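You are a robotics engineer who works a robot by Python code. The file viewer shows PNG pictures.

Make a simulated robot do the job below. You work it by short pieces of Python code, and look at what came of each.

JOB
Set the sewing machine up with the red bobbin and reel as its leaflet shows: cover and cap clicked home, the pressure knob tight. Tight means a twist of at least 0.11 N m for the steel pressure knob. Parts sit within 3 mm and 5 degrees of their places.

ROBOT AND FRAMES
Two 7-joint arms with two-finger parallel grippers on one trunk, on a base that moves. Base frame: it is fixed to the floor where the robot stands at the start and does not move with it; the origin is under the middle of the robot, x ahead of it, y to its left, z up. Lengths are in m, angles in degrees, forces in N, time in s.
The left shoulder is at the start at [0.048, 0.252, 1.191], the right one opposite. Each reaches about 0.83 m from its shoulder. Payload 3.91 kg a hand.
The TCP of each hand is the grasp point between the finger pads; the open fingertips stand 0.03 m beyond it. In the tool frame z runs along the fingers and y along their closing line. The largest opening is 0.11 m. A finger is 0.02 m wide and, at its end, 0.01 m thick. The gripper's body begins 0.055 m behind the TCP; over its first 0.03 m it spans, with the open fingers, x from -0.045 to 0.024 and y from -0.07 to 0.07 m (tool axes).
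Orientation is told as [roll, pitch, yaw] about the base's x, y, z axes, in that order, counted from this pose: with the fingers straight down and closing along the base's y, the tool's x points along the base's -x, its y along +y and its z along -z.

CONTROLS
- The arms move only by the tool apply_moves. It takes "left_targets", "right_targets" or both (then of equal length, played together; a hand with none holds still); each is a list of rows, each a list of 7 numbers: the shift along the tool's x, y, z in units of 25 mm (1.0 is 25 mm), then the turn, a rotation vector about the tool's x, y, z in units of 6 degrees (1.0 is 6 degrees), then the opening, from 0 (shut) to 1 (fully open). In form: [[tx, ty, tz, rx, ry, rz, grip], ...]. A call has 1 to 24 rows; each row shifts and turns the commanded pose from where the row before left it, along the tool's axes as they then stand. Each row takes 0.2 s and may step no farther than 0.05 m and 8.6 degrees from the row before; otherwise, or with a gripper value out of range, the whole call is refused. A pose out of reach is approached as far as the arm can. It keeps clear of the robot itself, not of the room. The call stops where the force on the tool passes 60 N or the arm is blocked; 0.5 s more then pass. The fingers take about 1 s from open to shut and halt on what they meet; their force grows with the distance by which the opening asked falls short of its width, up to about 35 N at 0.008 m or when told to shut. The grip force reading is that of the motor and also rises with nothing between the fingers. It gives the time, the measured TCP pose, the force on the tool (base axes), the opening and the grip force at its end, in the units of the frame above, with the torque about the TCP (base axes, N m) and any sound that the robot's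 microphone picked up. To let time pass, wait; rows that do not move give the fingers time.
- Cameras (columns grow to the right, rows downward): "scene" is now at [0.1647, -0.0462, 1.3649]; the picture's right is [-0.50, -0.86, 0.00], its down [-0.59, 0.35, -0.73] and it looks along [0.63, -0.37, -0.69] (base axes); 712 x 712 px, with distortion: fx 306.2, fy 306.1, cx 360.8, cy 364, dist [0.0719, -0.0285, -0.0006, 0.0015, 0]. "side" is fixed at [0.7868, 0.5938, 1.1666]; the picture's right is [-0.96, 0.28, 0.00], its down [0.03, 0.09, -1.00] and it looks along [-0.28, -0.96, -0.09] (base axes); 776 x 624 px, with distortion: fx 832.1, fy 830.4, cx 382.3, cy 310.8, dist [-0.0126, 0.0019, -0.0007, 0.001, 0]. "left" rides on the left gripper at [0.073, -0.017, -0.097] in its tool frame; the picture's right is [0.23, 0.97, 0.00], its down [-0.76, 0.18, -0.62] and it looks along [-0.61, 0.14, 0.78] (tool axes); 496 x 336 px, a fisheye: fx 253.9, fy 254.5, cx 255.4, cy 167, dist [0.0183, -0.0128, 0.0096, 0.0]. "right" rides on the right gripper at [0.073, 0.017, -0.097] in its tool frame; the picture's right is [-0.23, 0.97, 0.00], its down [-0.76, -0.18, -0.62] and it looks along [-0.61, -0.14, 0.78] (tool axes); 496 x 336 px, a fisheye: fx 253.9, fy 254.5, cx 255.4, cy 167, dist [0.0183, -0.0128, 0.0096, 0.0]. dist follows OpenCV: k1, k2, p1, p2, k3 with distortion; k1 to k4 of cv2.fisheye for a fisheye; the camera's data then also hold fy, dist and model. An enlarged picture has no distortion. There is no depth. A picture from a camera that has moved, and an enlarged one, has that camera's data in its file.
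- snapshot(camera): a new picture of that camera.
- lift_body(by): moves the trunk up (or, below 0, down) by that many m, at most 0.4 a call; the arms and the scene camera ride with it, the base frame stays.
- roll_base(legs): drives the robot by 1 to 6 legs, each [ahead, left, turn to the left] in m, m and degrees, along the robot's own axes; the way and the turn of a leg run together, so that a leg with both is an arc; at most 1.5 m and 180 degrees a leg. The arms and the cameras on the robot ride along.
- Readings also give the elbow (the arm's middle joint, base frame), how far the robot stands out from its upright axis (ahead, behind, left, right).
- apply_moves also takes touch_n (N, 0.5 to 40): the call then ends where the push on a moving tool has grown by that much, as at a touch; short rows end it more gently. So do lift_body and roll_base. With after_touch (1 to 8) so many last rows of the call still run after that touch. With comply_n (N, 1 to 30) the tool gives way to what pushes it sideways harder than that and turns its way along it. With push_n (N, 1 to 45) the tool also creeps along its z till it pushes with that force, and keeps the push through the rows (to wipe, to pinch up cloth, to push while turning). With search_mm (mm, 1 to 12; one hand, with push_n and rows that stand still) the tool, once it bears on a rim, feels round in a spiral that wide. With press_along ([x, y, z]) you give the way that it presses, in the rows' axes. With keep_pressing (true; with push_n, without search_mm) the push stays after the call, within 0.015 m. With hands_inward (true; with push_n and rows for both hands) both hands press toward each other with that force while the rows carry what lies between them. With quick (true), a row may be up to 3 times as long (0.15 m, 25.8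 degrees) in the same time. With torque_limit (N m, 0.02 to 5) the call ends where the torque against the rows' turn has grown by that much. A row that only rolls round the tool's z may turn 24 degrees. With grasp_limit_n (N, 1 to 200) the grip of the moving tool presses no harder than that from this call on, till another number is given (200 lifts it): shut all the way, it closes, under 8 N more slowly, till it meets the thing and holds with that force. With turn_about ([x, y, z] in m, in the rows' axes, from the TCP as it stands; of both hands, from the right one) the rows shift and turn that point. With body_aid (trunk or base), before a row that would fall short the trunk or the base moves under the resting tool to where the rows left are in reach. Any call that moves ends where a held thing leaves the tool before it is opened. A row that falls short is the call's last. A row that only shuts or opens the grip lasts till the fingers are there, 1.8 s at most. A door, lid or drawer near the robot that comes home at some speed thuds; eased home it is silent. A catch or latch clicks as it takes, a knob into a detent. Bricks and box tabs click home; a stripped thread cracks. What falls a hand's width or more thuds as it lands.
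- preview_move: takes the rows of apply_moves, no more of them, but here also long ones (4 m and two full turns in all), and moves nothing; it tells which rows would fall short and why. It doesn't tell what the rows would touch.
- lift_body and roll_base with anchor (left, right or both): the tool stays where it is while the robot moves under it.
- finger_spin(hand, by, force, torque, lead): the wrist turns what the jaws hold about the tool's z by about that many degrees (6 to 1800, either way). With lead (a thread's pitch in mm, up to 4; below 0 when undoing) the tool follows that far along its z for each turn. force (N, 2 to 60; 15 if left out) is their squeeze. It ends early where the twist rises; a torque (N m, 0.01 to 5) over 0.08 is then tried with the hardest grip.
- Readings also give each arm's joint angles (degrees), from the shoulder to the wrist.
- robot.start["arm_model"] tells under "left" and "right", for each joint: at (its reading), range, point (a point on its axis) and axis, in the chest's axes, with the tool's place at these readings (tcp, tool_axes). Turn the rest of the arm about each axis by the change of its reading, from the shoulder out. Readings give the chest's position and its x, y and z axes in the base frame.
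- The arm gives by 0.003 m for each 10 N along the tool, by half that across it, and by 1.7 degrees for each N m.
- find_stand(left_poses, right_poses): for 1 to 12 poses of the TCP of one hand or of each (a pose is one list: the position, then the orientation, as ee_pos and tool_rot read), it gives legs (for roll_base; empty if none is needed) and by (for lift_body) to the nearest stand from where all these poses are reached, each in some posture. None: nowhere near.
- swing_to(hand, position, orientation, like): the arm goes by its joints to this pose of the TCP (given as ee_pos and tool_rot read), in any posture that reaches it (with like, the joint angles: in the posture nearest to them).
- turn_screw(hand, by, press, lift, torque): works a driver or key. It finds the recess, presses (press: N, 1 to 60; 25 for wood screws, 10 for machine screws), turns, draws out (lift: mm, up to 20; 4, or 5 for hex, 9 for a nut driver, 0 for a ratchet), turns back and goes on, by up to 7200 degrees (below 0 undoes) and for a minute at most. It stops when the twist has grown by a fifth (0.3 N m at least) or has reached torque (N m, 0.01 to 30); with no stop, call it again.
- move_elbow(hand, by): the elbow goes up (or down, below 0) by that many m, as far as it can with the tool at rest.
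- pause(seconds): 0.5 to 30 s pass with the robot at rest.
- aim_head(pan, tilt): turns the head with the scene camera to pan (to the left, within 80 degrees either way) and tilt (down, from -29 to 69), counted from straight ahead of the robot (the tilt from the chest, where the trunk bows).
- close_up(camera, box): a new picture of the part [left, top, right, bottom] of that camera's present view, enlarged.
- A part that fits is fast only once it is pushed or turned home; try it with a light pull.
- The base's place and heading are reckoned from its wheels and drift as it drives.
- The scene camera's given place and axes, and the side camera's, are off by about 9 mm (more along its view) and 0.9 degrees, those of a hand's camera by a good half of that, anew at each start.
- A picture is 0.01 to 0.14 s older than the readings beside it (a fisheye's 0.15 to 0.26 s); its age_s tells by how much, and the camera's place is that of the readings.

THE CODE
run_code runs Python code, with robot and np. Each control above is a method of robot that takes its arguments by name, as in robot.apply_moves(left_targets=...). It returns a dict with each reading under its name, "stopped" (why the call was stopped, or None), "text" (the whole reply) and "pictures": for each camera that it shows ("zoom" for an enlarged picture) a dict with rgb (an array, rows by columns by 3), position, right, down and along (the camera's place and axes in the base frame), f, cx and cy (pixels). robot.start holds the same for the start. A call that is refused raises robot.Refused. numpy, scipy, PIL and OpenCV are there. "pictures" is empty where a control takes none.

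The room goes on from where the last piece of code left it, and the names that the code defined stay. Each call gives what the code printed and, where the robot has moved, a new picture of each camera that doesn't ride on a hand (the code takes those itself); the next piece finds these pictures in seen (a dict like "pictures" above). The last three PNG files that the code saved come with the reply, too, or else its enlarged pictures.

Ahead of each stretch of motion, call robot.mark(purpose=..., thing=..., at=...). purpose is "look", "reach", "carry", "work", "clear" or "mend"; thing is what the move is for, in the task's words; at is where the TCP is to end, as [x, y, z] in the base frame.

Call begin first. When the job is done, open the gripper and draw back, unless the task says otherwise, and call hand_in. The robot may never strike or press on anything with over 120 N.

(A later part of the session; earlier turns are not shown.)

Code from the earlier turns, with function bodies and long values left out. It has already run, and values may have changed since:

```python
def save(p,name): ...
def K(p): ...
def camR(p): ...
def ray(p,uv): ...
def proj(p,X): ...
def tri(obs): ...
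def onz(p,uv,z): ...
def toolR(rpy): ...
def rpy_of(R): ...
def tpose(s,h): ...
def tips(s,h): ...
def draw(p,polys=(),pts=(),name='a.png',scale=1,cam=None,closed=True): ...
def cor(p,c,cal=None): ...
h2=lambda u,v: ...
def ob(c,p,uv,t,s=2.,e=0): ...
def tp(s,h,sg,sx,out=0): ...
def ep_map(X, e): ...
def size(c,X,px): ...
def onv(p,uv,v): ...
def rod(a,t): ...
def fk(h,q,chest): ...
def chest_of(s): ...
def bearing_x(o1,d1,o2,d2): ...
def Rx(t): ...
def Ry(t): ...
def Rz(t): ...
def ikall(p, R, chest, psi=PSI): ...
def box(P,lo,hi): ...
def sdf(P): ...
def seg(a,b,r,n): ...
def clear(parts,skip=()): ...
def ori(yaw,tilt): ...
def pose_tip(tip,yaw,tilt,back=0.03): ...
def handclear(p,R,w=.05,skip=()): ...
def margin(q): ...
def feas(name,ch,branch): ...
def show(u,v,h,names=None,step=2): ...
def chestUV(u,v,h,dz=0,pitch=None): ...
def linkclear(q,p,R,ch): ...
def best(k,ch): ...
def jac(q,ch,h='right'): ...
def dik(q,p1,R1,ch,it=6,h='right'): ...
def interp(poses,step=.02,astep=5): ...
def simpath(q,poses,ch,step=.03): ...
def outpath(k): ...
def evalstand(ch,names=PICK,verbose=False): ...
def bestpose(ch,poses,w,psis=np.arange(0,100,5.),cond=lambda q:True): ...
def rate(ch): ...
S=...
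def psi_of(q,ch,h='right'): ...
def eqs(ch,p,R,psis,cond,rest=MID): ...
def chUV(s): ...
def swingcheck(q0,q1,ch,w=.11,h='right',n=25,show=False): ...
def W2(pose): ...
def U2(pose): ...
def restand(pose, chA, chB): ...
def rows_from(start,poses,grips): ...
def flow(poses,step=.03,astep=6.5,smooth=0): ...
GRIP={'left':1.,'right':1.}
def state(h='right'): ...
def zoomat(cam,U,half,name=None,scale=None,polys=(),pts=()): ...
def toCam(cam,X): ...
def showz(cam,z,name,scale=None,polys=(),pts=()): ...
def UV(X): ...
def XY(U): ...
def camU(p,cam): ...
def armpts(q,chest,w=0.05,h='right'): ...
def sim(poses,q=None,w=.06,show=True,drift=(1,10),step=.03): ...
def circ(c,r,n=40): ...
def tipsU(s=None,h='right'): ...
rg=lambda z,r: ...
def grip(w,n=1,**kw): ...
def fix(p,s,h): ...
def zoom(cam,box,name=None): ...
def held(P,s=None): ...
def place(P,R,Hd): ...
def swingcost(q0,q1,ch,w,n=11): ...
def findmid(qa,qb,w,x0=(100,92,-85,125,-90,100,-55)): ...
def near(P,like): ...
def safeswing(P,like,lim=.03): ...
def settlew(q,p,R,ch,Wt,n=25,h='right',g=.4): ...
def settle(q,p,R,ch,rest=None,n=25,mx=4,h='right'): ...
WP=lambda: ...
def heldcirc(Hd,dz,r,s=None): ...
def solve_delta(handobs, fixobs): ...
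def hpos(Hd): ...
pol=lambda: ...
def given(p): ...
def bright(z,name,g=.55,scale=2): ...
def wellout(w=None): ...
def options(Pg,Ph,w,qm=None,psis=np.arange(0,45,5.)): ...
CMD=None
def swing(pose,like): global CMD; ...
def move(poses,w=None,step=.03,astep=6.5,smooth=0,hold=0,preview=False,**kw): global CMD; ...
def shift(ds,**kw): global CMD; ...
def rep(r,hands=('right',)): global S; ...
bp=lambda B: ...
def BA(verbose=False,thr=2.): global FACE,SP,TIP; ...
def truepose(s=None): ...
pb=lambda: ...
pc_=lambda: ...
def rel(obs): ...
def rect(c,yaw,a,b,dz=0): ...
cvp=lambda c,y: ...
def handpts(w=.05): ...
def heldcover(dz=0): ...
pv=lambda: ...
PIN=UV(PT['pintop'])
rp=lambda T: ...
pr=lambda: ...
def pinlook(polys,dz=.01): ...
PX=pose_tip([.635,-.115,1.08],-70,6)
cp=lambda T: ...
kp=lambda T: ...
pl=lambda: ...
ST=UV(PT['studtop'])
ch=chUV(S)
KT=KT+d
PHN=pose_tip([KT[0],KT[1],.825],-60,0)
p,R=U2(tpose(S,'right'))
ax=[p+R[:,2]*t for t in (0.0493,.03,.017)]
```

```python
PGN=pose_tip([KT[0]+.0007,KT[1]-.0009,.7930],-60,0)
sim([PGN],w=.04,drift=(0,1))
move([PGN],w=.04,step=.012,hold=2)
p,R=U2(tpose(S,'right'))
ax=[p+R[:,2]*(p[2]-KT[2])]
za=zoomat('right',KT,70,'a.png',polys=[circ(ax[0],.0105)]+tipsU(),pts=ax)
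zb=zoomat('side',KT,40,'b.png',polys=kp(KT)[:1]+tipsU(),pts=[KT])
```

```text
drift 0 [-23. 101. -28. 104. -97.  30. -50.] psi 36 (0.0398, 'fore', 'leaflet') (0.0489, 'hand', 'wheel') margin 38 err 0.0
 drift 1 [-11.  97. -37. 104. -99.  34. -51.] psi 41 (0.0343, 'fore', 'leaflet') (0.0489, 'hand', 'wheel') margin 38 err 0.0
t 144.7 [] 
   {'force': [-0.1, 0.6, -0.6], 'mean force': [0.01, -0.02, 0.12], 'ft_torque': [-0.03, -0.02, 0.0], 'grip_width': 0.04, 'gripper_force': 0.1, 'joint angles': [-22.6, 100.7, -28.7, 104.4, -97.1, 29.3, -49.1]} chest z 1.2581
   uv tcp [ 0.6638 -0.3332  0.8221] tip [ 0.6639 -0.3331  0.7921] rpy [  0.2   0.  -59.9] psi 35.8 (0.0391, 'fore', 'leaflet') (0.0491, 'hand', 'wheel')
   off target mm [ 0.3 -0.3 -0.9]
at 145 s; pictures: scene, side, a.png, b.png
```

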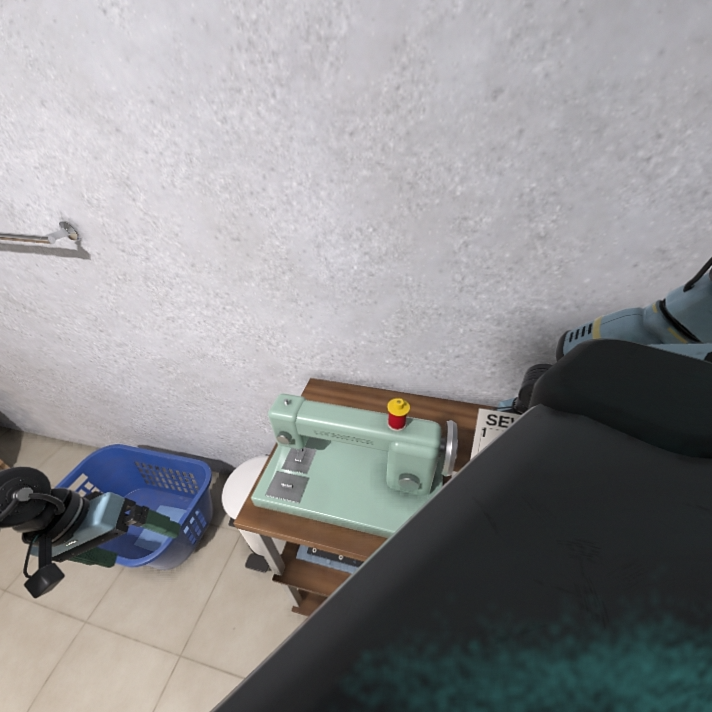

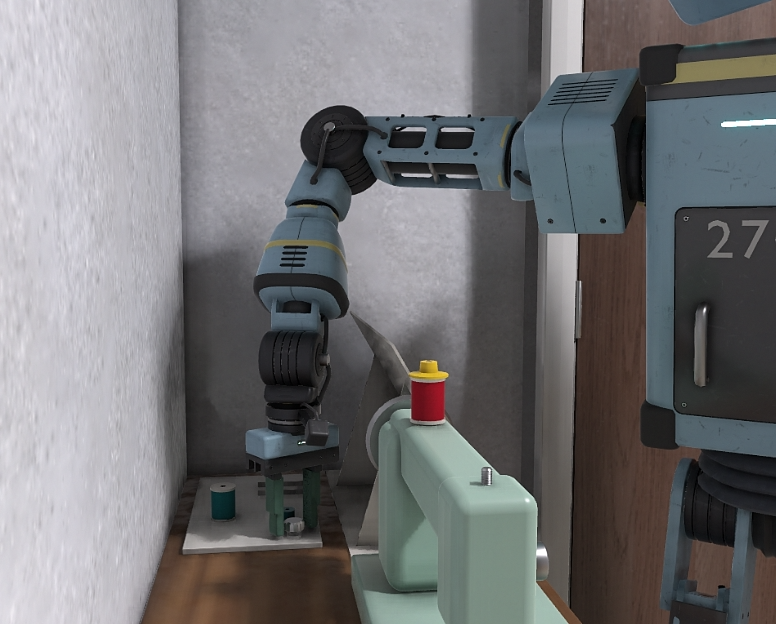

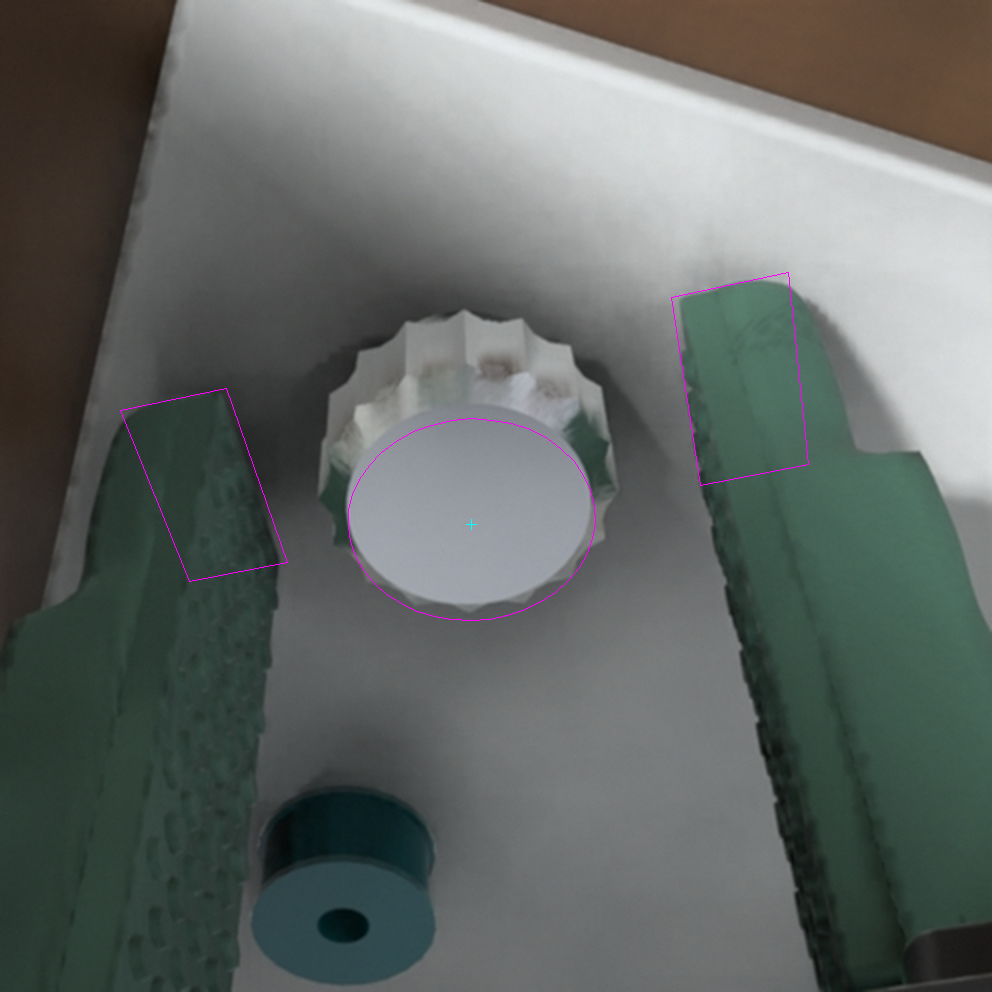

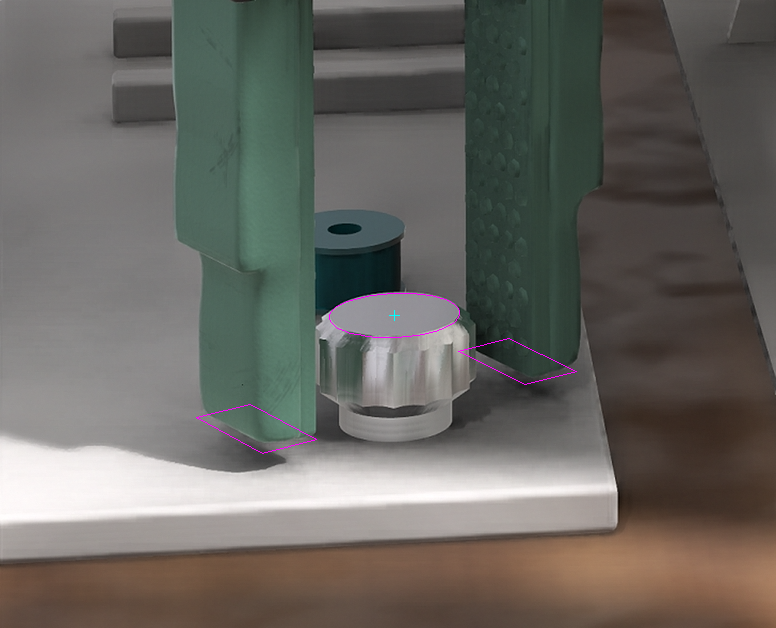

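```python
GRIP['right']=0.
r=rep(robot.apply_moves(right_targets=[[.0006/.025,0,0,0,0,0,.034/.11],[0,0,0,0,0,0,0]],grasp_limit_n=25)); state()
CMD=(CMD[0]+CMD[1][:,0]*.0006,CMD[1])
p,R=U2(tpose(S,'right'))
ax=[p+R[:,2]*(p[2]+.0012-KT[2])]
za=zoomat('right',KT,70,'a.png',polys=[circ(ax[0],.0105)]+tipsU(),pts=ax)
zb=zoomat('side',KT,40,'b.png',polys=kp(KT)[:1]+tipsU(),pts=[KT])
zc=zoomat('scene',ST+[0,0,.01],30,'c.png',polys=[circ(ST,.004)],pts=[ST,ST-[0,0,.012]])
sst=zc
```

```text
t 146.2 [] 
   {'force': [1.1, -0.1, -0.8], 'ft_torque': [0.02, 0.01, 0.0], 'grip_width': 0.0248, 'gripper_force': 20.7, 'joint angles': [-22.7, 100.6, -28.5, 104.4, -97.3, 29.6, -48.9]} chest z 1.2581
   uv tcp [ 0.662  -0.3321  0.8228] tip [ 0.662  -0.3321  0.7928] rpy [  0.1   0.  -59.9] psi 36.0 (0.0389, 'fore', 'leaflet') (0.0489, 'hand', 'wheel')
at 146 s; pictures: scene, side, a.png, b.png, c.png
```

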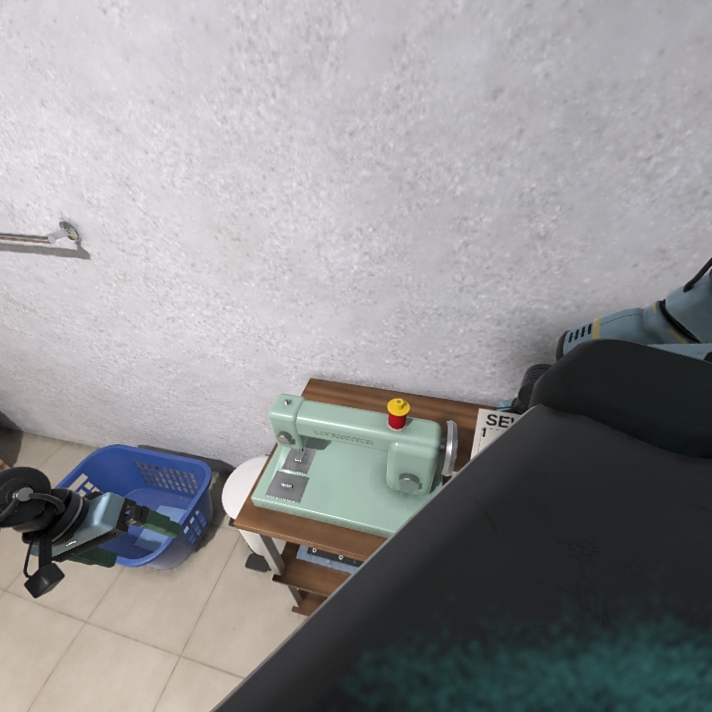

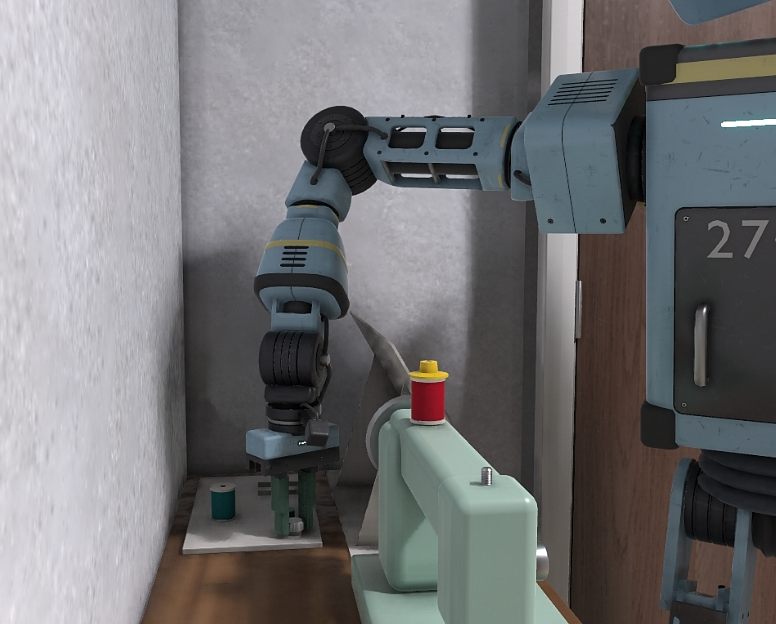

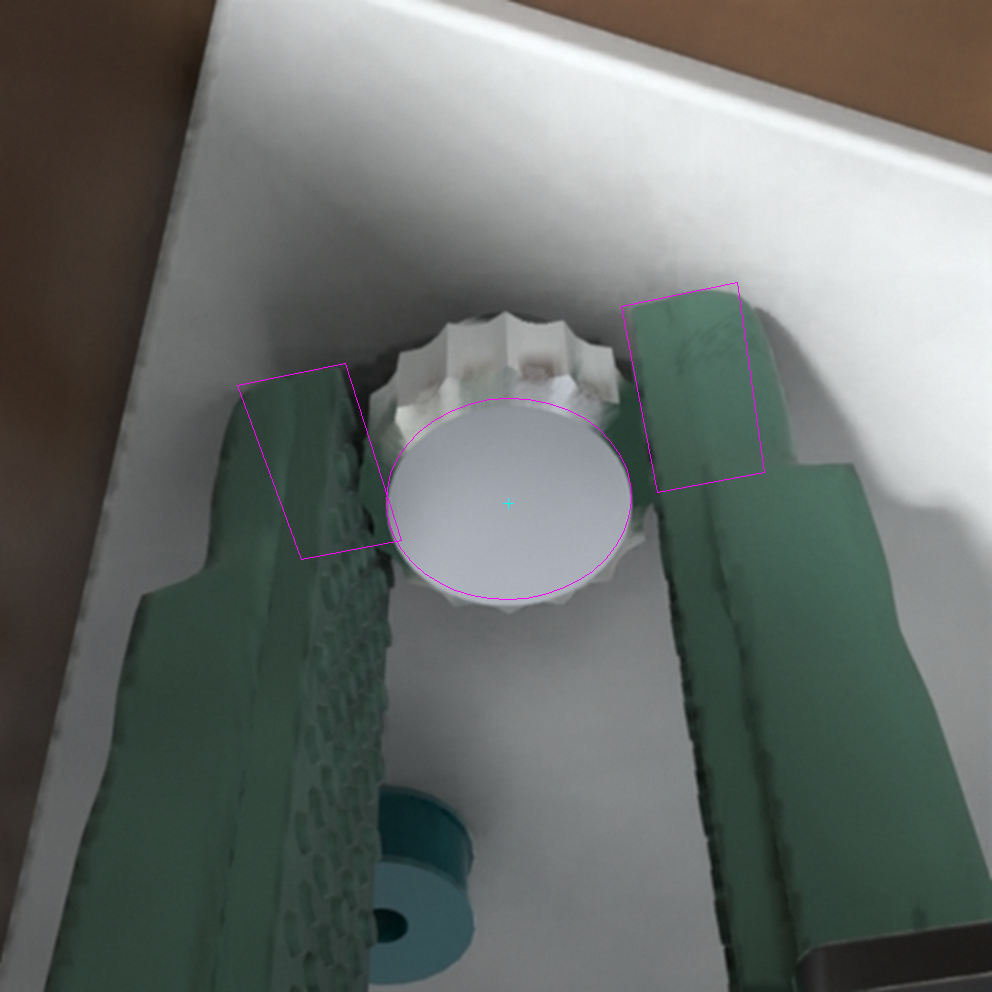

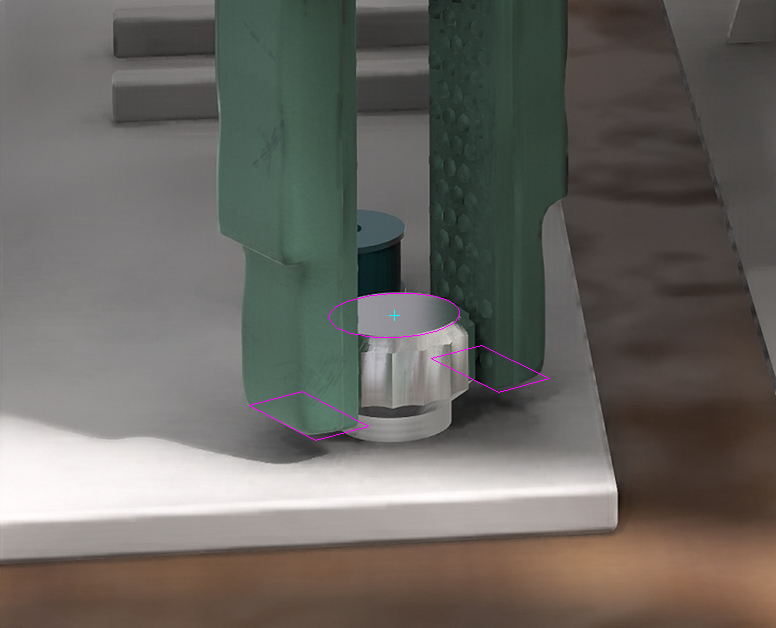

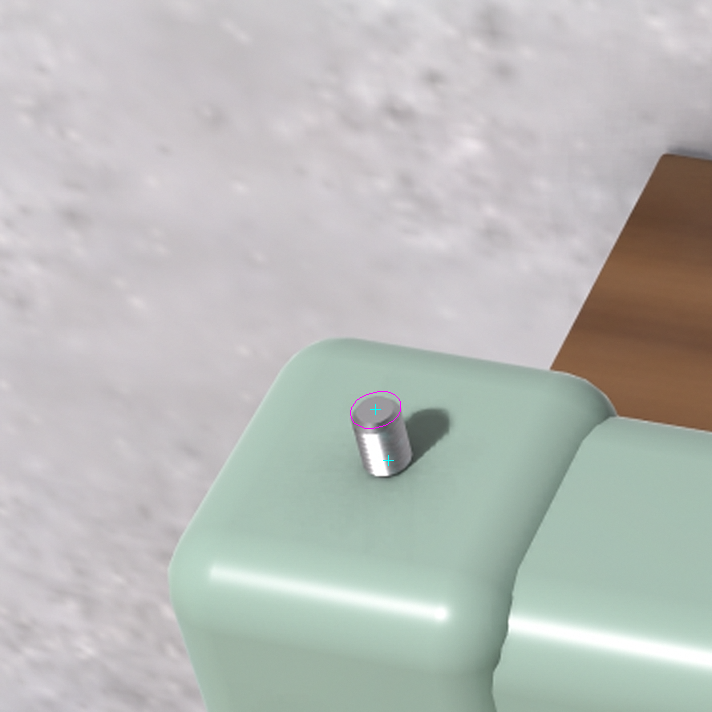

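```python
Hn=(np.array([0,0,.0178]),np.array([0,0,-1.]))
ch=chUV(S)
RS=ori(55,0)
PS=place(ST+[0,0,.0177+.006],RS,Hn)
res=[]
for zl in (.83,.87):
    PL=pose_tip([KT[0]+.002,KT[1],zl],-60,0)
    QL=sim([PL],w=.025,drift=(0,))
    for tip,yaw,tilt in [([.66,-.155,1.18],0,18),([.66,-.155,1.16],0,0),([.65,-.08,1.14],10,0),([.64,-.02,1.12],20,0),([.63,.04,1.10],30,0),([.6,.09,1.07],40,0),([.545,.133,1.05],55,0)]:
        P=pose_tip(tip,yaw,tilt)
        q,ps=ikall(*P,ch,np.arange(30,100,10.))
        for qq,pp in zip(q,ps):
            if qq[5]>0 and qq[1]<95 and qq[0]>60 and margin(qq)>5:
                print(zl,tip,pp,qq.round(),round(margin(qq)),swingcheck(QL,qq,ch,.025))
```

```text
drift 0 [-19. 109. -35. 108. -89.  25. -52.] psi 29 (0.0535, 'wrist', 'leaflet') (0.0494, 'hand', 'wheel') margin 36 err 0.0
0.83 [0.66, -0.155, 1.16] 90.0 [ 162.   78. -139.  111.  -75.   99.  -99.] 8 ((0.0371, 'hand', 'wheel'), np.float64(0.081), np.float64(0.0))
0.83 [0.65, -0.08, 1.14] 80.0 [ 144.   67. -128.  107.  -73.   90. -103.] 19 ((0.0106, 'hand', 'wheel'), np.float64(0.099), np.float64(0.0))
0.83 [0.65, -0.08, 1.14] 90.0 [ 125.   70. -104.  107.  -78.   98. -101.] 17 ((0.0285, 'hand', 'wheel'), np.float64(0.074), np.float64(0.0))
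0.83 [0.64, -0.02, 1.12] 70.0 [ 140.   55. -131.  102.  -69.   81. -111.] 16 ((-0.0057, 'hand', 'wheel'), np.float64(0.123), np.float64(0.004))
0.83 [0.64, -0.02, 1.12] 80.0 [ 128.   59. -114.  102.  -75.   89. -109.] 26 ((0.0089, 'hand', 'wheel'), np.float64(0.099), np.float64(0.0))
0.83 [0.64, -0.02, 1.12] 90.0 [ 114.   61.  -95.  102.  -81.   96. -107.] 19 ((0.0169, 'hand', 'wheel'), np.float64(0.081), np.float64(0.0))
0.83 [0.63, 0.04, 1.1] 60.0 [ 136.   43. -134.   94.  -64.   73. -121.] 13 ((-0.0206, 'hand', 'pillar'), np.float64(0.149), np.float64(0.028))
0.83 [0.63, 0.04, 1.1] 70.0 [ 128.   47. -122.   94.  -71.   80. -118.] 25 ((-0.006, 'hand', 'reelon'), np.float64(0.126), np.float64(0.018))
0.83 [0.63, 0.04, 1.1] 80.0 [ 118.   50. -107.   94.  -78.   88. -116.] 27 ((0.0056, 'hand', 'reelon'), np.float64(0.107), np.float64(0.01))
0.83 [0.63, 0.04, 1.1] 90.0 [ 107.   51.  -91.   94.  -84.   95. -115.] 20 ((0.0129, 'hand', 'wheel'), np.float64(0.093), np.float64(0.003))
0.83 [0.6, 0.09, 1.07] 50.0 [ 134.   32. -139.   90.  -57.   65. -130.] 8 ((-0.0437, 'hand', 'pillar'), np.float64(0.171), np.float64(0.051))
0.83 [0.6, 0.09, 1.07] 60.0 [ 128.   36. -128.   90.  -66.   71. -126.] 19 ((-0.0342, 'hand', 'arm'), np.float64(0.149), np.float64(0.042))
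0.83 [0.6, 0.09, 1.07] 70.0 [ 120.   40. -117.   90.  -73.   78. -123.] 30 ((-0.0234, 'hand', 'pillar'), np.float64(0.13), np.float64(0.034))
0.83 [0.6, 0.09, 1.07] 80.0 [ 112.   42. -104.   90.  -80.   85. -122.] 30 ((-0.0131, 'hand', 'pillar'), np.float64(0.115), np.float64(0.026))
0.83 [0.6, 0.09, 1.07] 90.0 [ 103.   43.  -90.   90.  -87.   93. -121.] 22 ((-0.0062, 'hand', 'pillar'), np.float64(0.104), np.float64(0.02))
0.83 [0.545, 0.133, 1.05] 50.0 [ 129.   24. -134.   89.  -59.   64. -137.] 13 ((-0.0518, 'hand', 'arm'), np.float64(0.165), np.float64(0.059))
0.83 [0.545, 0.133, 1.05] 60.0 [ 123.   29. -124.   89.  -67.   70. -133.] 23 ((-0.0482, 'hand', 'arm'), np.float64(0.148), np.float64(0.052))
0.83 [0.545, 0.133, 1.05] 70.0 [ 116.   32. -113.   89.  -75.   77. -130.] 34 ((-0.041, 'hand', 'arm'), np.float64(0.134), np.float64(0.046))
0.83 [0.545, 0.133, 1.05] 80.0 [ 108.   34. -102.   89.  -82.   84. -129.] 31 ((-0.0359, 'hand', 'pillar'), np.float64(0.123), np.float64(0.04))
0.83 [0.545, 0.133, 1.05] 90.0 [ 100.   35.  -90.   89.  -89.   91. -128.] 24 ((-0.0299, 'hand', 'arm'), np.float64(0.115), np.float64(0.036))
 drift 0 [-13. 117. -41. 113. -80.  24. -57.] psi 26 (0.0549, 'wrist', 'leaflet') (0.0492, 'hand', 'wheel') margin 30 err 0.0001
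0.87 [0.66, -0.155, 1.16] 90.0 [ 162.   78. -139.  111.  -75.   99.  -99.] 8 ((0.0237, 'hand', 'wheel'), np.float64(0.084), np.float64(0.0))
0.87 [0.65, -0.08, 1.14] 80.0 [ 144.   67. -128.  107.  -73.   90. -103.] 19 ((0.0112, 'hand', 'wheel'), np.float64(0.101), np.float64(0.0))
0.87 [0.65, -0.08, 1.14] 90.0 [ 125.   70. -104.  107.  -78.   98. -101.] 17 ((0.0298, 'hand', 'wheel'), np.float64(0.074), np.float64(0.0))
0.87 [0.64, -0.02, 1.12] 70.0 [ 140.   55. -131.  102.  -69.   81. -111.] 16 ((-0.0083, 'hand', 'wheel'), np.float64(0.125), np.float64(0.017))
0.87 [0.64, -0.02, 1.12] 80.0 [ 128.   59. -114.  102.  -75.   89. -109.] 26 ((0.0089, 'hand', 'wheel'), np.float64(0.1), np.float64(0.007))
0.87 [0.64, -0.02, 1.12] 90.0 [ 114.   61.  -95.  102.  -81.   96. -107.] 19 ((0.0217, 'hand', 'wheel'), np.float64(0.082), np.float64(0.0))
0.87 [0.63, 0.04, 1.1] 60.0 [ 136.   43. -134.   94.  -64.   73. -121.] 13 ((-0.0215, 'hand', 'pillar'), np.float64(0.149), np.float64(0.043))
0.87 [0.63, 0.04, 1.1] 70.0 [ 128.   47. -122.   94.  -71.   80. -118.] 25 ((-0.0043, 'hand', 'reelon'), np.float64(0.127), np.float64(0.033))
0.87 [0.63, 0.04, 1.1] 80.0 [ 118.   50. -107.   94.  -78.   88. -116.] 27 ((0.0068, 'hand', 'wheel'), np.float64(0.108), np.float64(0.023))
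0.87 [0.63, 0.04, 1.1] 90.0 [ 107.   51.  -91.   94.  -84.   95. -115.] 20 ((0.0131, 'hand', 'wheel'), np.float64(0.095), np.float64(0.016))
0.87 [0.6, 0.09, 1.07] 50.0 [ 134.   32. -139.   90.  -57.   65. -130.] 8 ((-0.0409, 'hand', 'pillar'), np.float64(0.169), np.float64(0.067))
0.87 [0.6, 0.09, 1.07] 60.0 [ 128.   36. -128.   90.  -66.   71. -126.] 19 ((-0.0298, 'hand', 'arm'), np.float64(0.149), np.float64(0.058))
0.87 [0.6, 0.09, 1.07] 70.0 [ 120.   40. -117.   90.  -73.   78. -123.] 30 ((-0.0142, 'hand', 'reelon'), np.float64(0.131), np.float64(0.049))
0.87 [0.6, 0.09, 1.07] 80.0 [ 112.   42. -104.   90.  -80.   85. -122.] 30 ((-0.0076, 'hand', 'reelon'), np.float64(0.117), np.float64(0.041))
0.87 [0.6, 0.09, 1.07] 90.0 [ 103.   43.  -90.   90.  -87.   93. -121.] 22 ((-0.0034, 'hand', 'reelon'), np.float64(0.106), np.float64(0.035))
0.87 [0.545, 0.133, 1.05] 50.0 [ 129.   24. -134.   89.  -59.   64. -137.] 13 ((-0.0437, 'hand', 'arm'), np.float64(0.163), np.float64(0.075))
0.87 [0.545, 0.133, 1.05] 60.0 [ 123.   29. -124.   89.  -67.   70. -133.] 23 ((-0.0396, 'hand', 'pillar'), np.float64(0.148), np.float64(0.068))
0.87 [0.545, 0.133, 1.05] 70.0 [ 116.   32. -113.   89.  -75.   77. -130.] 34 ((-0.0315, 'hand', 'arm'), np.float64(0.135), np.float64(0.062))
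0.87 [0.545, 0.133, 1.05] 80.0 [ 108.   34. -102.   89.  -82.   84. -129.] 31 ((-0.0311, 'hand', 'arm'), np.float64(0.125), np.float64(0.056))
0.87 [0.545, 0.133, 1.05] 90.0 [ 100.   35.  -90.   89.  -89.   91. -128.] 24 ((-0.0315, 'hand', 'arm'), np.float64(0.118), np.float64(0.051))
at 146 s; pictures: none, as the robot has not moved
```

```python
res=[]
for lu,zl in ((.668,.83),(.69,.85)):
    PL=pose_tip([lu,KT[1],zl],-60,0)
    QL=sim([PL],w=.025,drift=(0,))
    for tip,yaw,tilt in [([.68,-.08,1.14],10,0),([.68,-.08,1.18],10,10),([.69,-.03,1.14],10,0),([.69,-.03,1.18],10,10),([.70,.02,1.16],10,10),([.70,-.08,1.14],-20,10),([.68,-.05,1.16],-20,0)]:
        P=pose_tip(tip,yaw,tilt)
        q,ps=ikall(*P,ch,np.arange(70,111,10.))
        for qq,pp in zip(q,ps):
            if qq[5]>0 and qq[1]<95 and qq[0]>60 and margin(qq)>5:
                c=swingcheck(QL,qq,ch,.025)
                res.append((c[0][0],lu,zl,tip,yaw,tilt,pp,qq,c))
res.sort(key=lambda x:-x[0])
for x in res[:14]: print(x[1:7],x[7].round(),round(margin(x[7])),x[8])
```

```text
drift 0 [-19. 109. -34. 108. -88.  26. -53.] psi 30 (0.0548, 'wrist', 'leaflet') (0.0505, 'hand', 'wheel') margin 36 err 0.0
 drift 0 [-15. 111. -36. 105. -78.  28. -62.] psi 31 (0.0584, 'fore', 'leaflet') (0.0551, 'hand', 'wheel') margin 36 err 0.0
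(0.69, 0.85, [0.7, -0.08, 1.14], -20, 10, np.float64(100.0)) [102.  68. -77. 103. -95. 109. -75.] 6 ((0.055, 'hand', 'wheel'), np.float64(0.059), np.float64(0.0))
(0.69, 0.85, [0.68, -0.08, 1.14], 10, 0, np.float64(100.0)) [ 103.   69.  -78.  101.  -85.  106. -106.] 9 ((0.0545, 'wrist', 'back'), np.float64(0.057), np.float64(0.0))
(0.69, 0.85, [0.69, -0.03, 1.18], 10, 10, np.float64(100.0)) [ 109.   61.  -80.   98.  -92.  107. -102.] 8 ((0.0535, 'hand', 'wheel'), np.float64(0.078), np.float64(0.0))
(0.69, 0.85, [0.68, -0.08, 1.18], 10, 10, np.float64(100.0)) [ 112.   70.  -82.  107.  -89.  107. -102.] 8 ((0.0522, 'hand', 'wheel'), np.float64(0.067), np.float64(0.0))
(0.69, 0.85, [0.68, -0.08, 1.14], 10, 0, np.float64(90.0)) [ 124.   69. -104.  101.  -79.   98. -107.] 17 ((0.0509, 'hand', 'wheel'), np.float64(0.073), np.float64(0.0))
(0.69, 0.85, [0.69, -0.03, 1.18], 10, 10, np.float64(90.0)) [ 124.   61. -100.   98.  -86.   99. -102.] 16 ((0.0501, 'hand', 'wheel'), np.float64(0.092), np.float64(0.0))
(0.69, 0.85, [0.7, 0.02, 1.16], 10, 10, np.float64(90.0)) [ 116.   54.  -95.   90.  -89.   97. -103.] 18 ((0.0501, 'wrist', 'back'), np.float64(0.099), np.float64(0.0))
(0.668, 0.83, [0.68, -0.05, 1.16], -20, 0, np.float64(100.0)) [107.  64. -80.  96. -84. 107. -75.] 8 ((0.0491, 'hand', 'wheel'), np.float64(0.072), np.float64(0.0))
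(0.69, 0.85, [0.68, -0.08, 1.18], 10, 10, np.float64(90.0)) [ 135.   69. -109.  107.  -84.   99. -102.] 16 ((0.0479, 'hand', 'wheel'), np.float64(0.085), np.float64(0.0))
(0.668, 0.83, [0.69, -0.03, 1.14], 10, 0, np.float64(100.0)) [ 103.   61.  -78.   92.  -87.  106. -106.] 9 ((0.0474, 'hand', 'wheel'), np.float64(0.073), np.float64(0.0))
(0.668, 0.83, [0.7, -0.08, 1.14], -20, 10, np.float64(100.0)) [102.  68. -77. 103. -95. 109. -75.] 6 ((0.0466, 'hand', 'wheel'), np.float64(0.06), np.float64(0.0))
(0.69, 0.85, [0.7, 0.02, 1.16], 10, 10, np.float64(100.0)) [ 105.   54.  -78.   90.  -96.  105. -104.] 10 ((0.0465, 'wrist', 'back'), np.float64(0.088), np.float64(0.0))
(0.69, 0.85, [0.68, -0.05, 1.16], -20, 0, np.float64(100.0)) [107.  64. -80.  96. -84. 107. -75.] 8 ((0.0465, 'wrist', 'back'), np.float64(0.07), np.float64(0.0))
(0.668, 0.83, [0.7, 0.02, 1.16], 10, 10, np.float64(100.0)) [ 105.   54.  -78.   90.  -96.  105. -104.] 10 ((0.0457, 'hand', 'wheel'), np.float64(0.09), np.float64(0.0))
at 146 s; pictures: none, as the robot has not moved
```

```python
PL=pose_tip([.69,KT[1],.85],-60,0)
PV=pose_tip([.68,-.08,1.14],10,0); QV=[124,69,-104,101,-79,98,-107]
lift=[pose_tip([CMD[0][0],CMD[0][1],.815],-60,0),PL]
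QL=sim(lift,w=.025,drift=(0,1))
path2=[pose_tip([.59,.08,1.085],40,0),(PS[0]+[0,0,.02],RS),PS]
sim(path2,q=near(PV,QV),w=.025,drift=(0,1,10))
robot.mark(purpose="carry",thing="pressure knob",at=XY(PS[0]-[0,0,.009]).tolist())
r=move(lift,step=.025,smooth=1)
assert not r['stopped'] and S['right_grip_width']>.022
safeswing(PV,QV,lim=.035)
print(move(path2,smooth=2,preview=True))
```

```text
drift 0 [-15. 111. -36. 105. -78.  28. -62.] psi 31 (0.0543, 'wrist', 'leaflet') (0.0491, 'hand', 'wheel') margin 36 err 0.0
 drift 1 [  0. 105. -44. 105. -86.  36. -60.] psi 40 (0.0534, 'wrist', 'leaflet') (0.0491, 'hand', 'wheel') margin 37 err 0.0
 drift 0 [ 106.   33. -105.   89.  -84.   79. -129.] psi 78 (0.1057, 'fore', 'back') (0.0204, 'hand', 'arm') margin 19 err 0.0
 drift 1 [  95.   35.  -88.   89.  -93.   90. -128.] psi 92 (0.105, 'fore', 'back') (0.0204, 'hand', 'arm') margin 13 err 0.0
 drift 10 [  95.   35.  -89.   89.  -93.   89. -128.] psi 91 (0.1028, 'fore', 'back') (0.0204, 'hand', 'arm') margin 3 err 0.0
t 147.4 [] 
   {'force': [-0.2, -0.9, -1.1], 'ft_torque': [-0.02, 0.01, -0.02], 'grip_width': 0.0248, 'gripper_force': 20.6, 'joint angles': [-14.2, 110.2, -36.2, 105.3, -79.4, 28.5, -61.7]} chest z 1.2581
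   uv tcp [ 0.6906 -0.3322  0.8786] tip [ 0.6907 -0.3322  0.8486] rpy [  0.2   0.  -59.8] psi 31.3 (0.0856, 'wrist', 'leaflet') (0.0639, 'hand', 'teal')
   off target mm [ 0.6 -0.3 -1.4]
swing [ 124.   69. -104.  101.  -79.   98. -107.] ((0.0502, 'hand', 'wheel'), np.float64(0.073), np.float64(0.0))
t 153.2 [] 
   {'force': [0.3, -0.2, -0.3], 'ft_torque': [0.0, 0.0, 0.02], 'grip_width': 0.0248, 'gripper_force': 20.7, 'joint angles': [120.3, 69.8, -98.2, 101.2, -80.5, 100.2, -105.9]} chest z 1.2558
   uv tcp [ 0.6791 -0.0803  1.1702] tip [ 0.6791 -0.0803  1.1402] rpy [-0.   0.1  9.8] psi 92.5 (0.096, 'wrist', 'back') (0.0935, 'hand', 'back')
(12, 'every row is in reach')
at 153 s; pictures: scene, side
```

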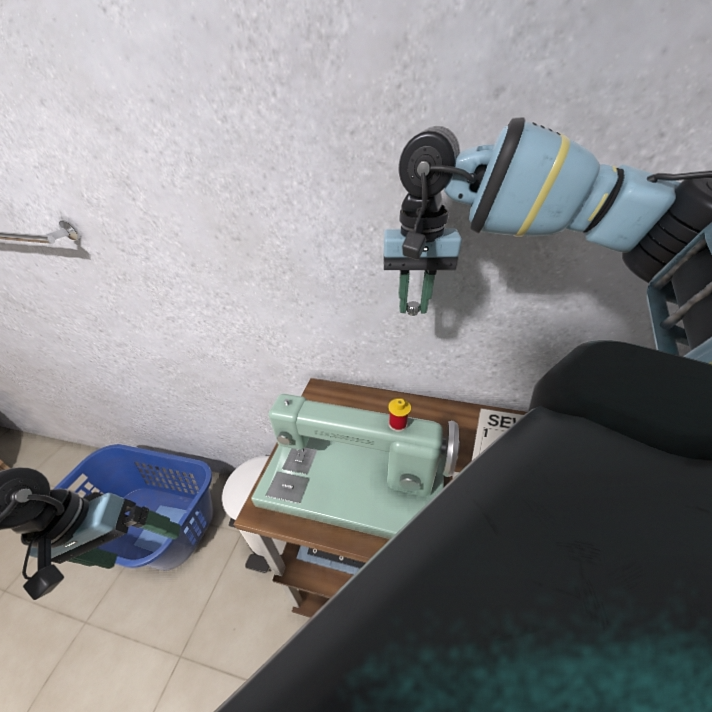

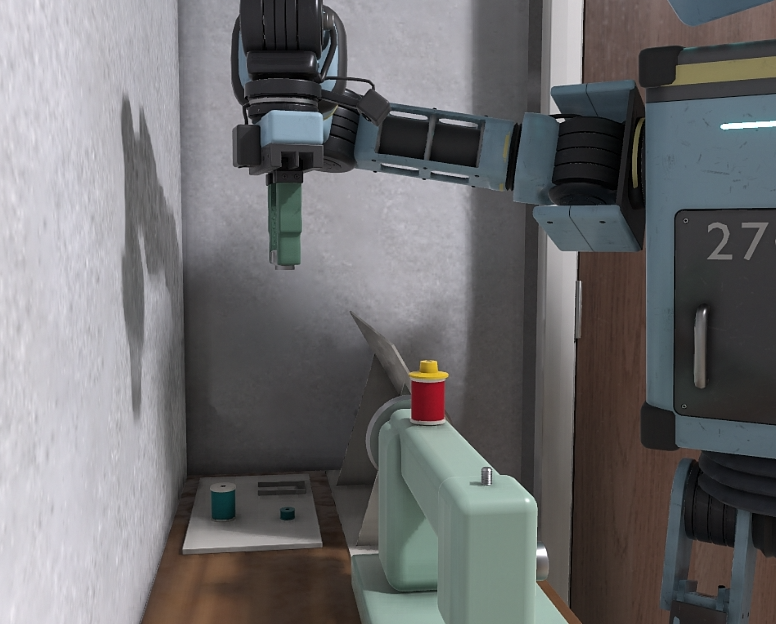

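```python
r=move(path2,smooth=2,hold=2,step=.025)
kl=lambda:[heldcirc(Hn,0,.0105),heldcirc(Hn,-.0177,.009),circ(ST,.004)]
def studlook():
    c=ST+[0,0,.008]
    return zoomat('right',c,70,'a.png',polys=kl(),pts=[ST,ST-[0,0,.012]]),zoomat('side',c,48,'b.png',polys=kl(),pts=[ST]),zoomat('scene',c,26,'c.png',polys=kl(),pts=[ST,ST-[0,0,.012]])
za,zb,zc=studlook(); print(hpos(Hn))
```

```text
t 156.3 [] 
   {'force': [-0.2, -0.3, 0.4], 'mean force': [0.16, 0.21, -0.54], 'ft_torque': [0.0, 0.03, 0.01], 'grip_width': 0.0248, 'gripper_force': 20.9, 'joint angles': [103.0, 34.2, -100.1, 89.5, -86.3, 82.2, -128.1]} chest z 1.2584
   uv tcp [0.5435 0.1343 1.0429] tip [0.5435 0.1345 1.0129] rpy [ 0.2 -0.2 55. ] psi 81.9 (0.139, 'shoulder', 'frame') (0.0221, 'hand', 'arm')
   off target mm [-1.2  1.4  0.5]
[0.5435 0.1344 1.0251]
at 156 s; pictures: scene, side, a.png, b.png, c.png
```

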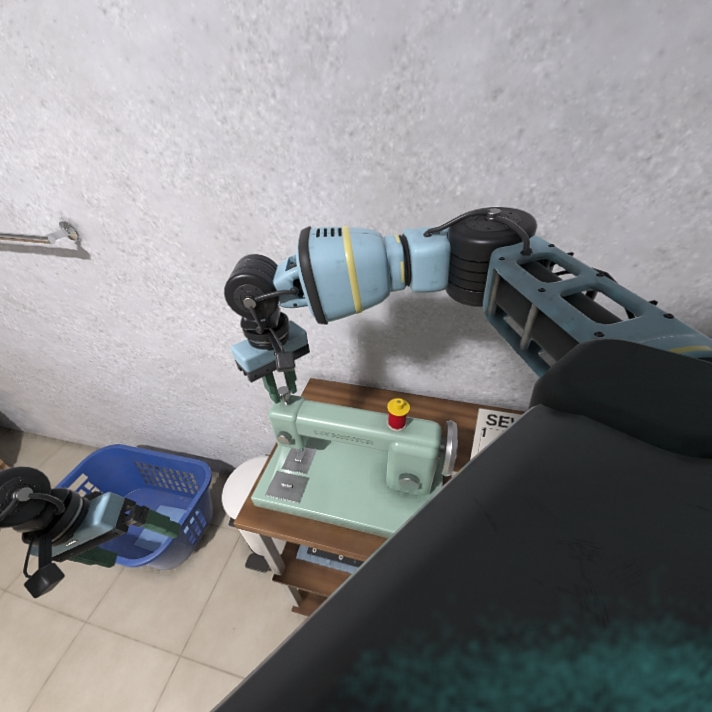

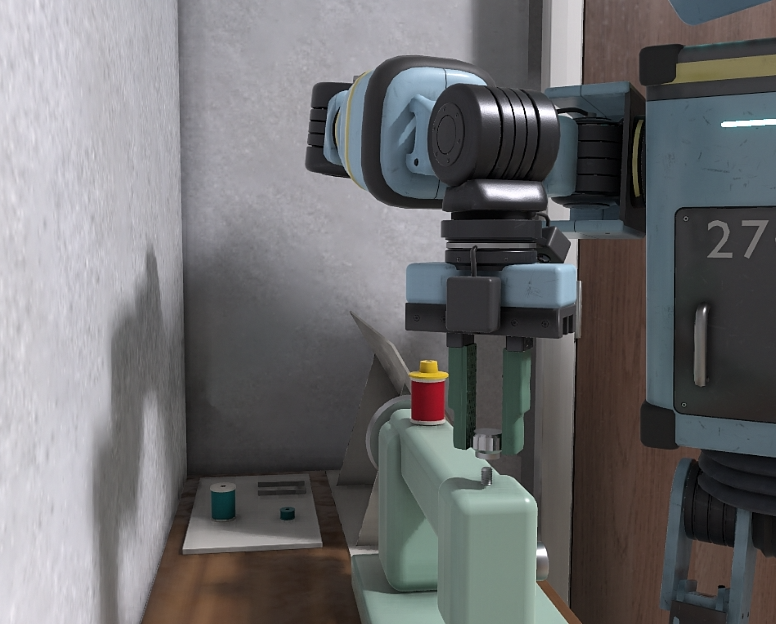

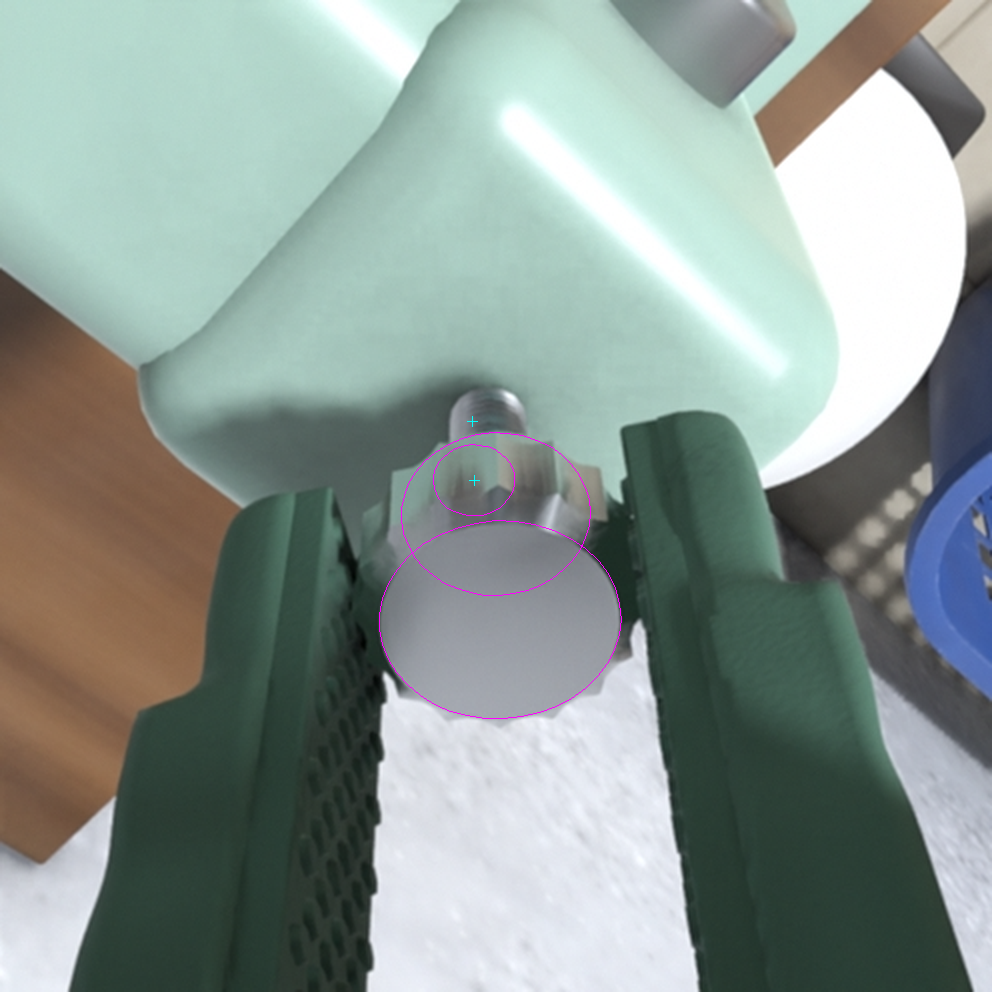

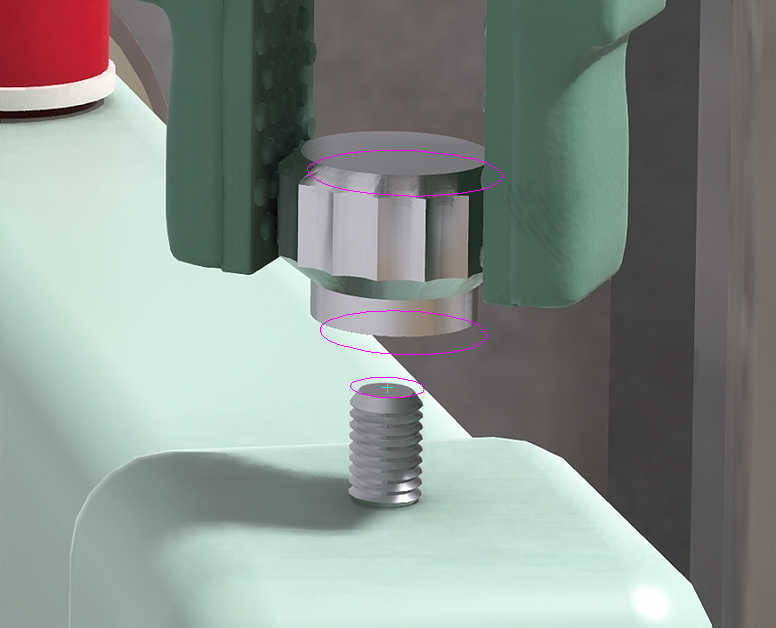

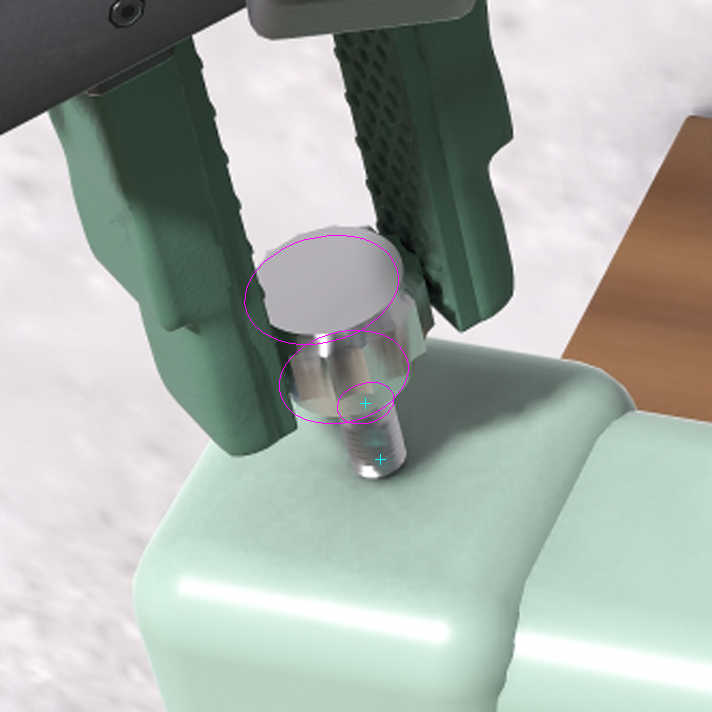

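```python
K=hpos(Hn)
cs_,cc_=camU(zb,'side'),camU(zc,'scene')
D=solve_delta([(camU(za,'right'),ST-[0,0,.012],np.array(h2(487,420)),1.5)],[(cs_,K,proj(cs_,K)+[-6.8,-20.5],1.5),(cc_,K,proj(cc_,K)+[5,-10.5],1.5)])
off=K+D-ST; print('knob top - stud top mm',(off*1000).round(2))
```

```text
delta mm [ 0.38 -1.24  1.97] +- [0.14 0.18 0.14] res [-1.2 -1.   0.3  0.1  1.2 -0.1]
knob top - stud top mm [-0.84  0.23 26.2 ]
at 156 s; pictures: none, as the robot has not moved
```

```python
r=shift([[.0008,-.0002,-.002],[0,0,-.002],[0,0,-.002]]+[[0,0,-.001]]*12,touch_n=3)
za,zb,zc=studlook(); print(hpos(Hn))
```

```text
t 159.6 ["stopped in row 14 (right hand): the force on the tool changed by as much as was asked; the commanded pose now lies on the row's line, as far along as the tool got"] STOP
   {'force': [-0.2, 0.2, 0.2], 'ft_torque': [-0.01, 0.0, -0.02], 'grip_width': 0.0246, 'gripper_force': 19.8, 'joint angles': [101.5, 34.0, -100.6, 89.0, -87.5, 80.8, -128.3]} chest z 1.2584
   uv tcp [0.5452 0.1327 1.0278] tip [0.5452 0.1328 0.9978] rpy [ 0.2 -0.1 55. ] psi 81.7 (0.1389, 'shoulder', 'frame') (0.0065, 'hand', 'arm')
Traceback (most recent call last):
  File "code107", line 2, in <module>
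    za,zb,zc=studlook(); print(hpos(Hn))
             ~~~~~~~~^^
  File "code105", line 5, in studlook
    return zoomat('right',c,70,'a.png',polys=kl(),pts=[ST,ST-[0,0,.012]]),zoomat('side',c,48,'b.png',polys=kl(),pts=[ST]),zoomat('scene',c,26,'c.png',polys=kl(),pts=[ST,ST-[0,0,.012]])
           ~~~~~~^^^^^^^^^^^^^^^^^^^^^^^^^^^^^^^^^^^^^^^^^^^^^^^^^^^^^^^^
  File "code29", line 4, in zoomat
    p=robot.snapshot(camera=cam)['pictures'][cam]; u,v=proj(cor(p,cam),toCam(cam,XY(U))); H,W=p['rgb'].shape[:2]
                                                       ~~~~^^^^^^^^^^^^^^^^^^^^^^^^^^^^^
  File "code4", line 19, in proj
    elif p.get('model')=='fisheye': o=cv2.fisheye.projectPoints(c.reshape(-1,1,3),np.zeros(3),np.zeros(3),K(p),np.array(d,float))[0].reshape(-1,2)
                                                                                                          ~^^^
TypeError: 'numpy.ndarray' object is not callable
at 160 s; pictures: scene, side
```

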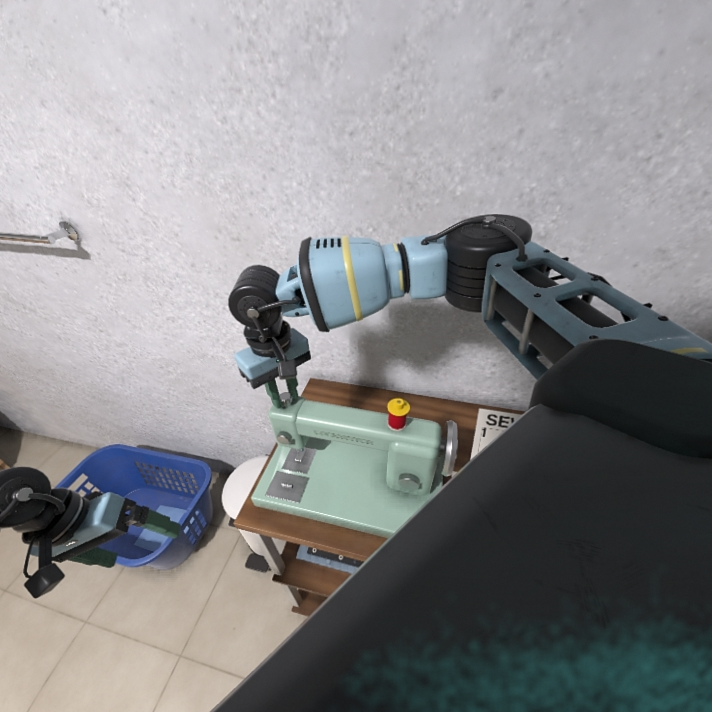

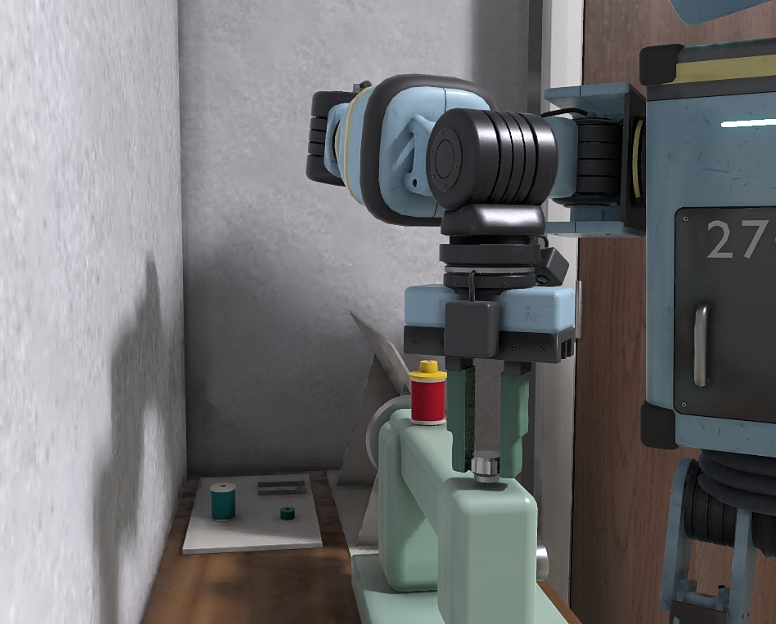

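```python
def K(p): return np.array([[p['f'],0,p['cx']],[0,p.get('fy',p['f']),p['cy']],[0,0,1.]])
za,zb,zc=studlook(); print(hpos(Hn)); n0=(za,zb,zc)
print(S['text'])
```

```text
[0.5452 0.1328 1.01  ]
time_s: 159.6
left_ee_pos: [0.3331, 0.2782, 0.885]
left_tool_rot: [-19.7, -0.1, 21.0]
left_force: [-0.7, 0.2, 0.0]
left_ft_torque: [0.01, 0.02, 0.01]
left_grip_width: 0.1099
left_gripper_force: 0.1
left_joint angles: [77.4, 26.6, -88.8, 71.0, -85.9, 69.9, -164.8]
left_elbow: [0.0181, 0.3107, 1.1438]
right_ee_pos: [0.5563, 0.0691, 1.0278]
right_tool_rot: [0.2, -0.1, 48.9]
right_force: [-0.2, 0.2, 0.2]
right_ft_torque: [-0.01, 0.0, -0.02]
right_grip_width: 0.0246
right_gripper_force: 19.8
right_joint angles: [101.5, 34.0, -100.6, 89.0, -87.5, 80.8, -128.3]
right_elbow: [0.5828, -0.2363, 1.2651]
right joints allow a turn about the tool's z of: [300.0, -40.0]
trunk travel left (down, up): [-0.508, 0.006]
robot x, y, heading: [0.0743, -0.1654, 45.9]
stands out: [0.582, 0.28, 0.443, 0.487]
chest position: [0.0674, -0.1735, 1.2584]
chest axes: [[0.6863, 0.7118, -0.1493], [-0.7199, 0.6941, 0.0], [0.1036, 0.1075, 0.9888]]
head pan, tilt: [-40.0, 42.1]
stopped in row 14 (right hand): the force on the tool changed by as much as was asked; the commanded pose now lies on the row's line, as far along as the tool got
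at 160 s; pictures: a.png, b.png, c.png
```

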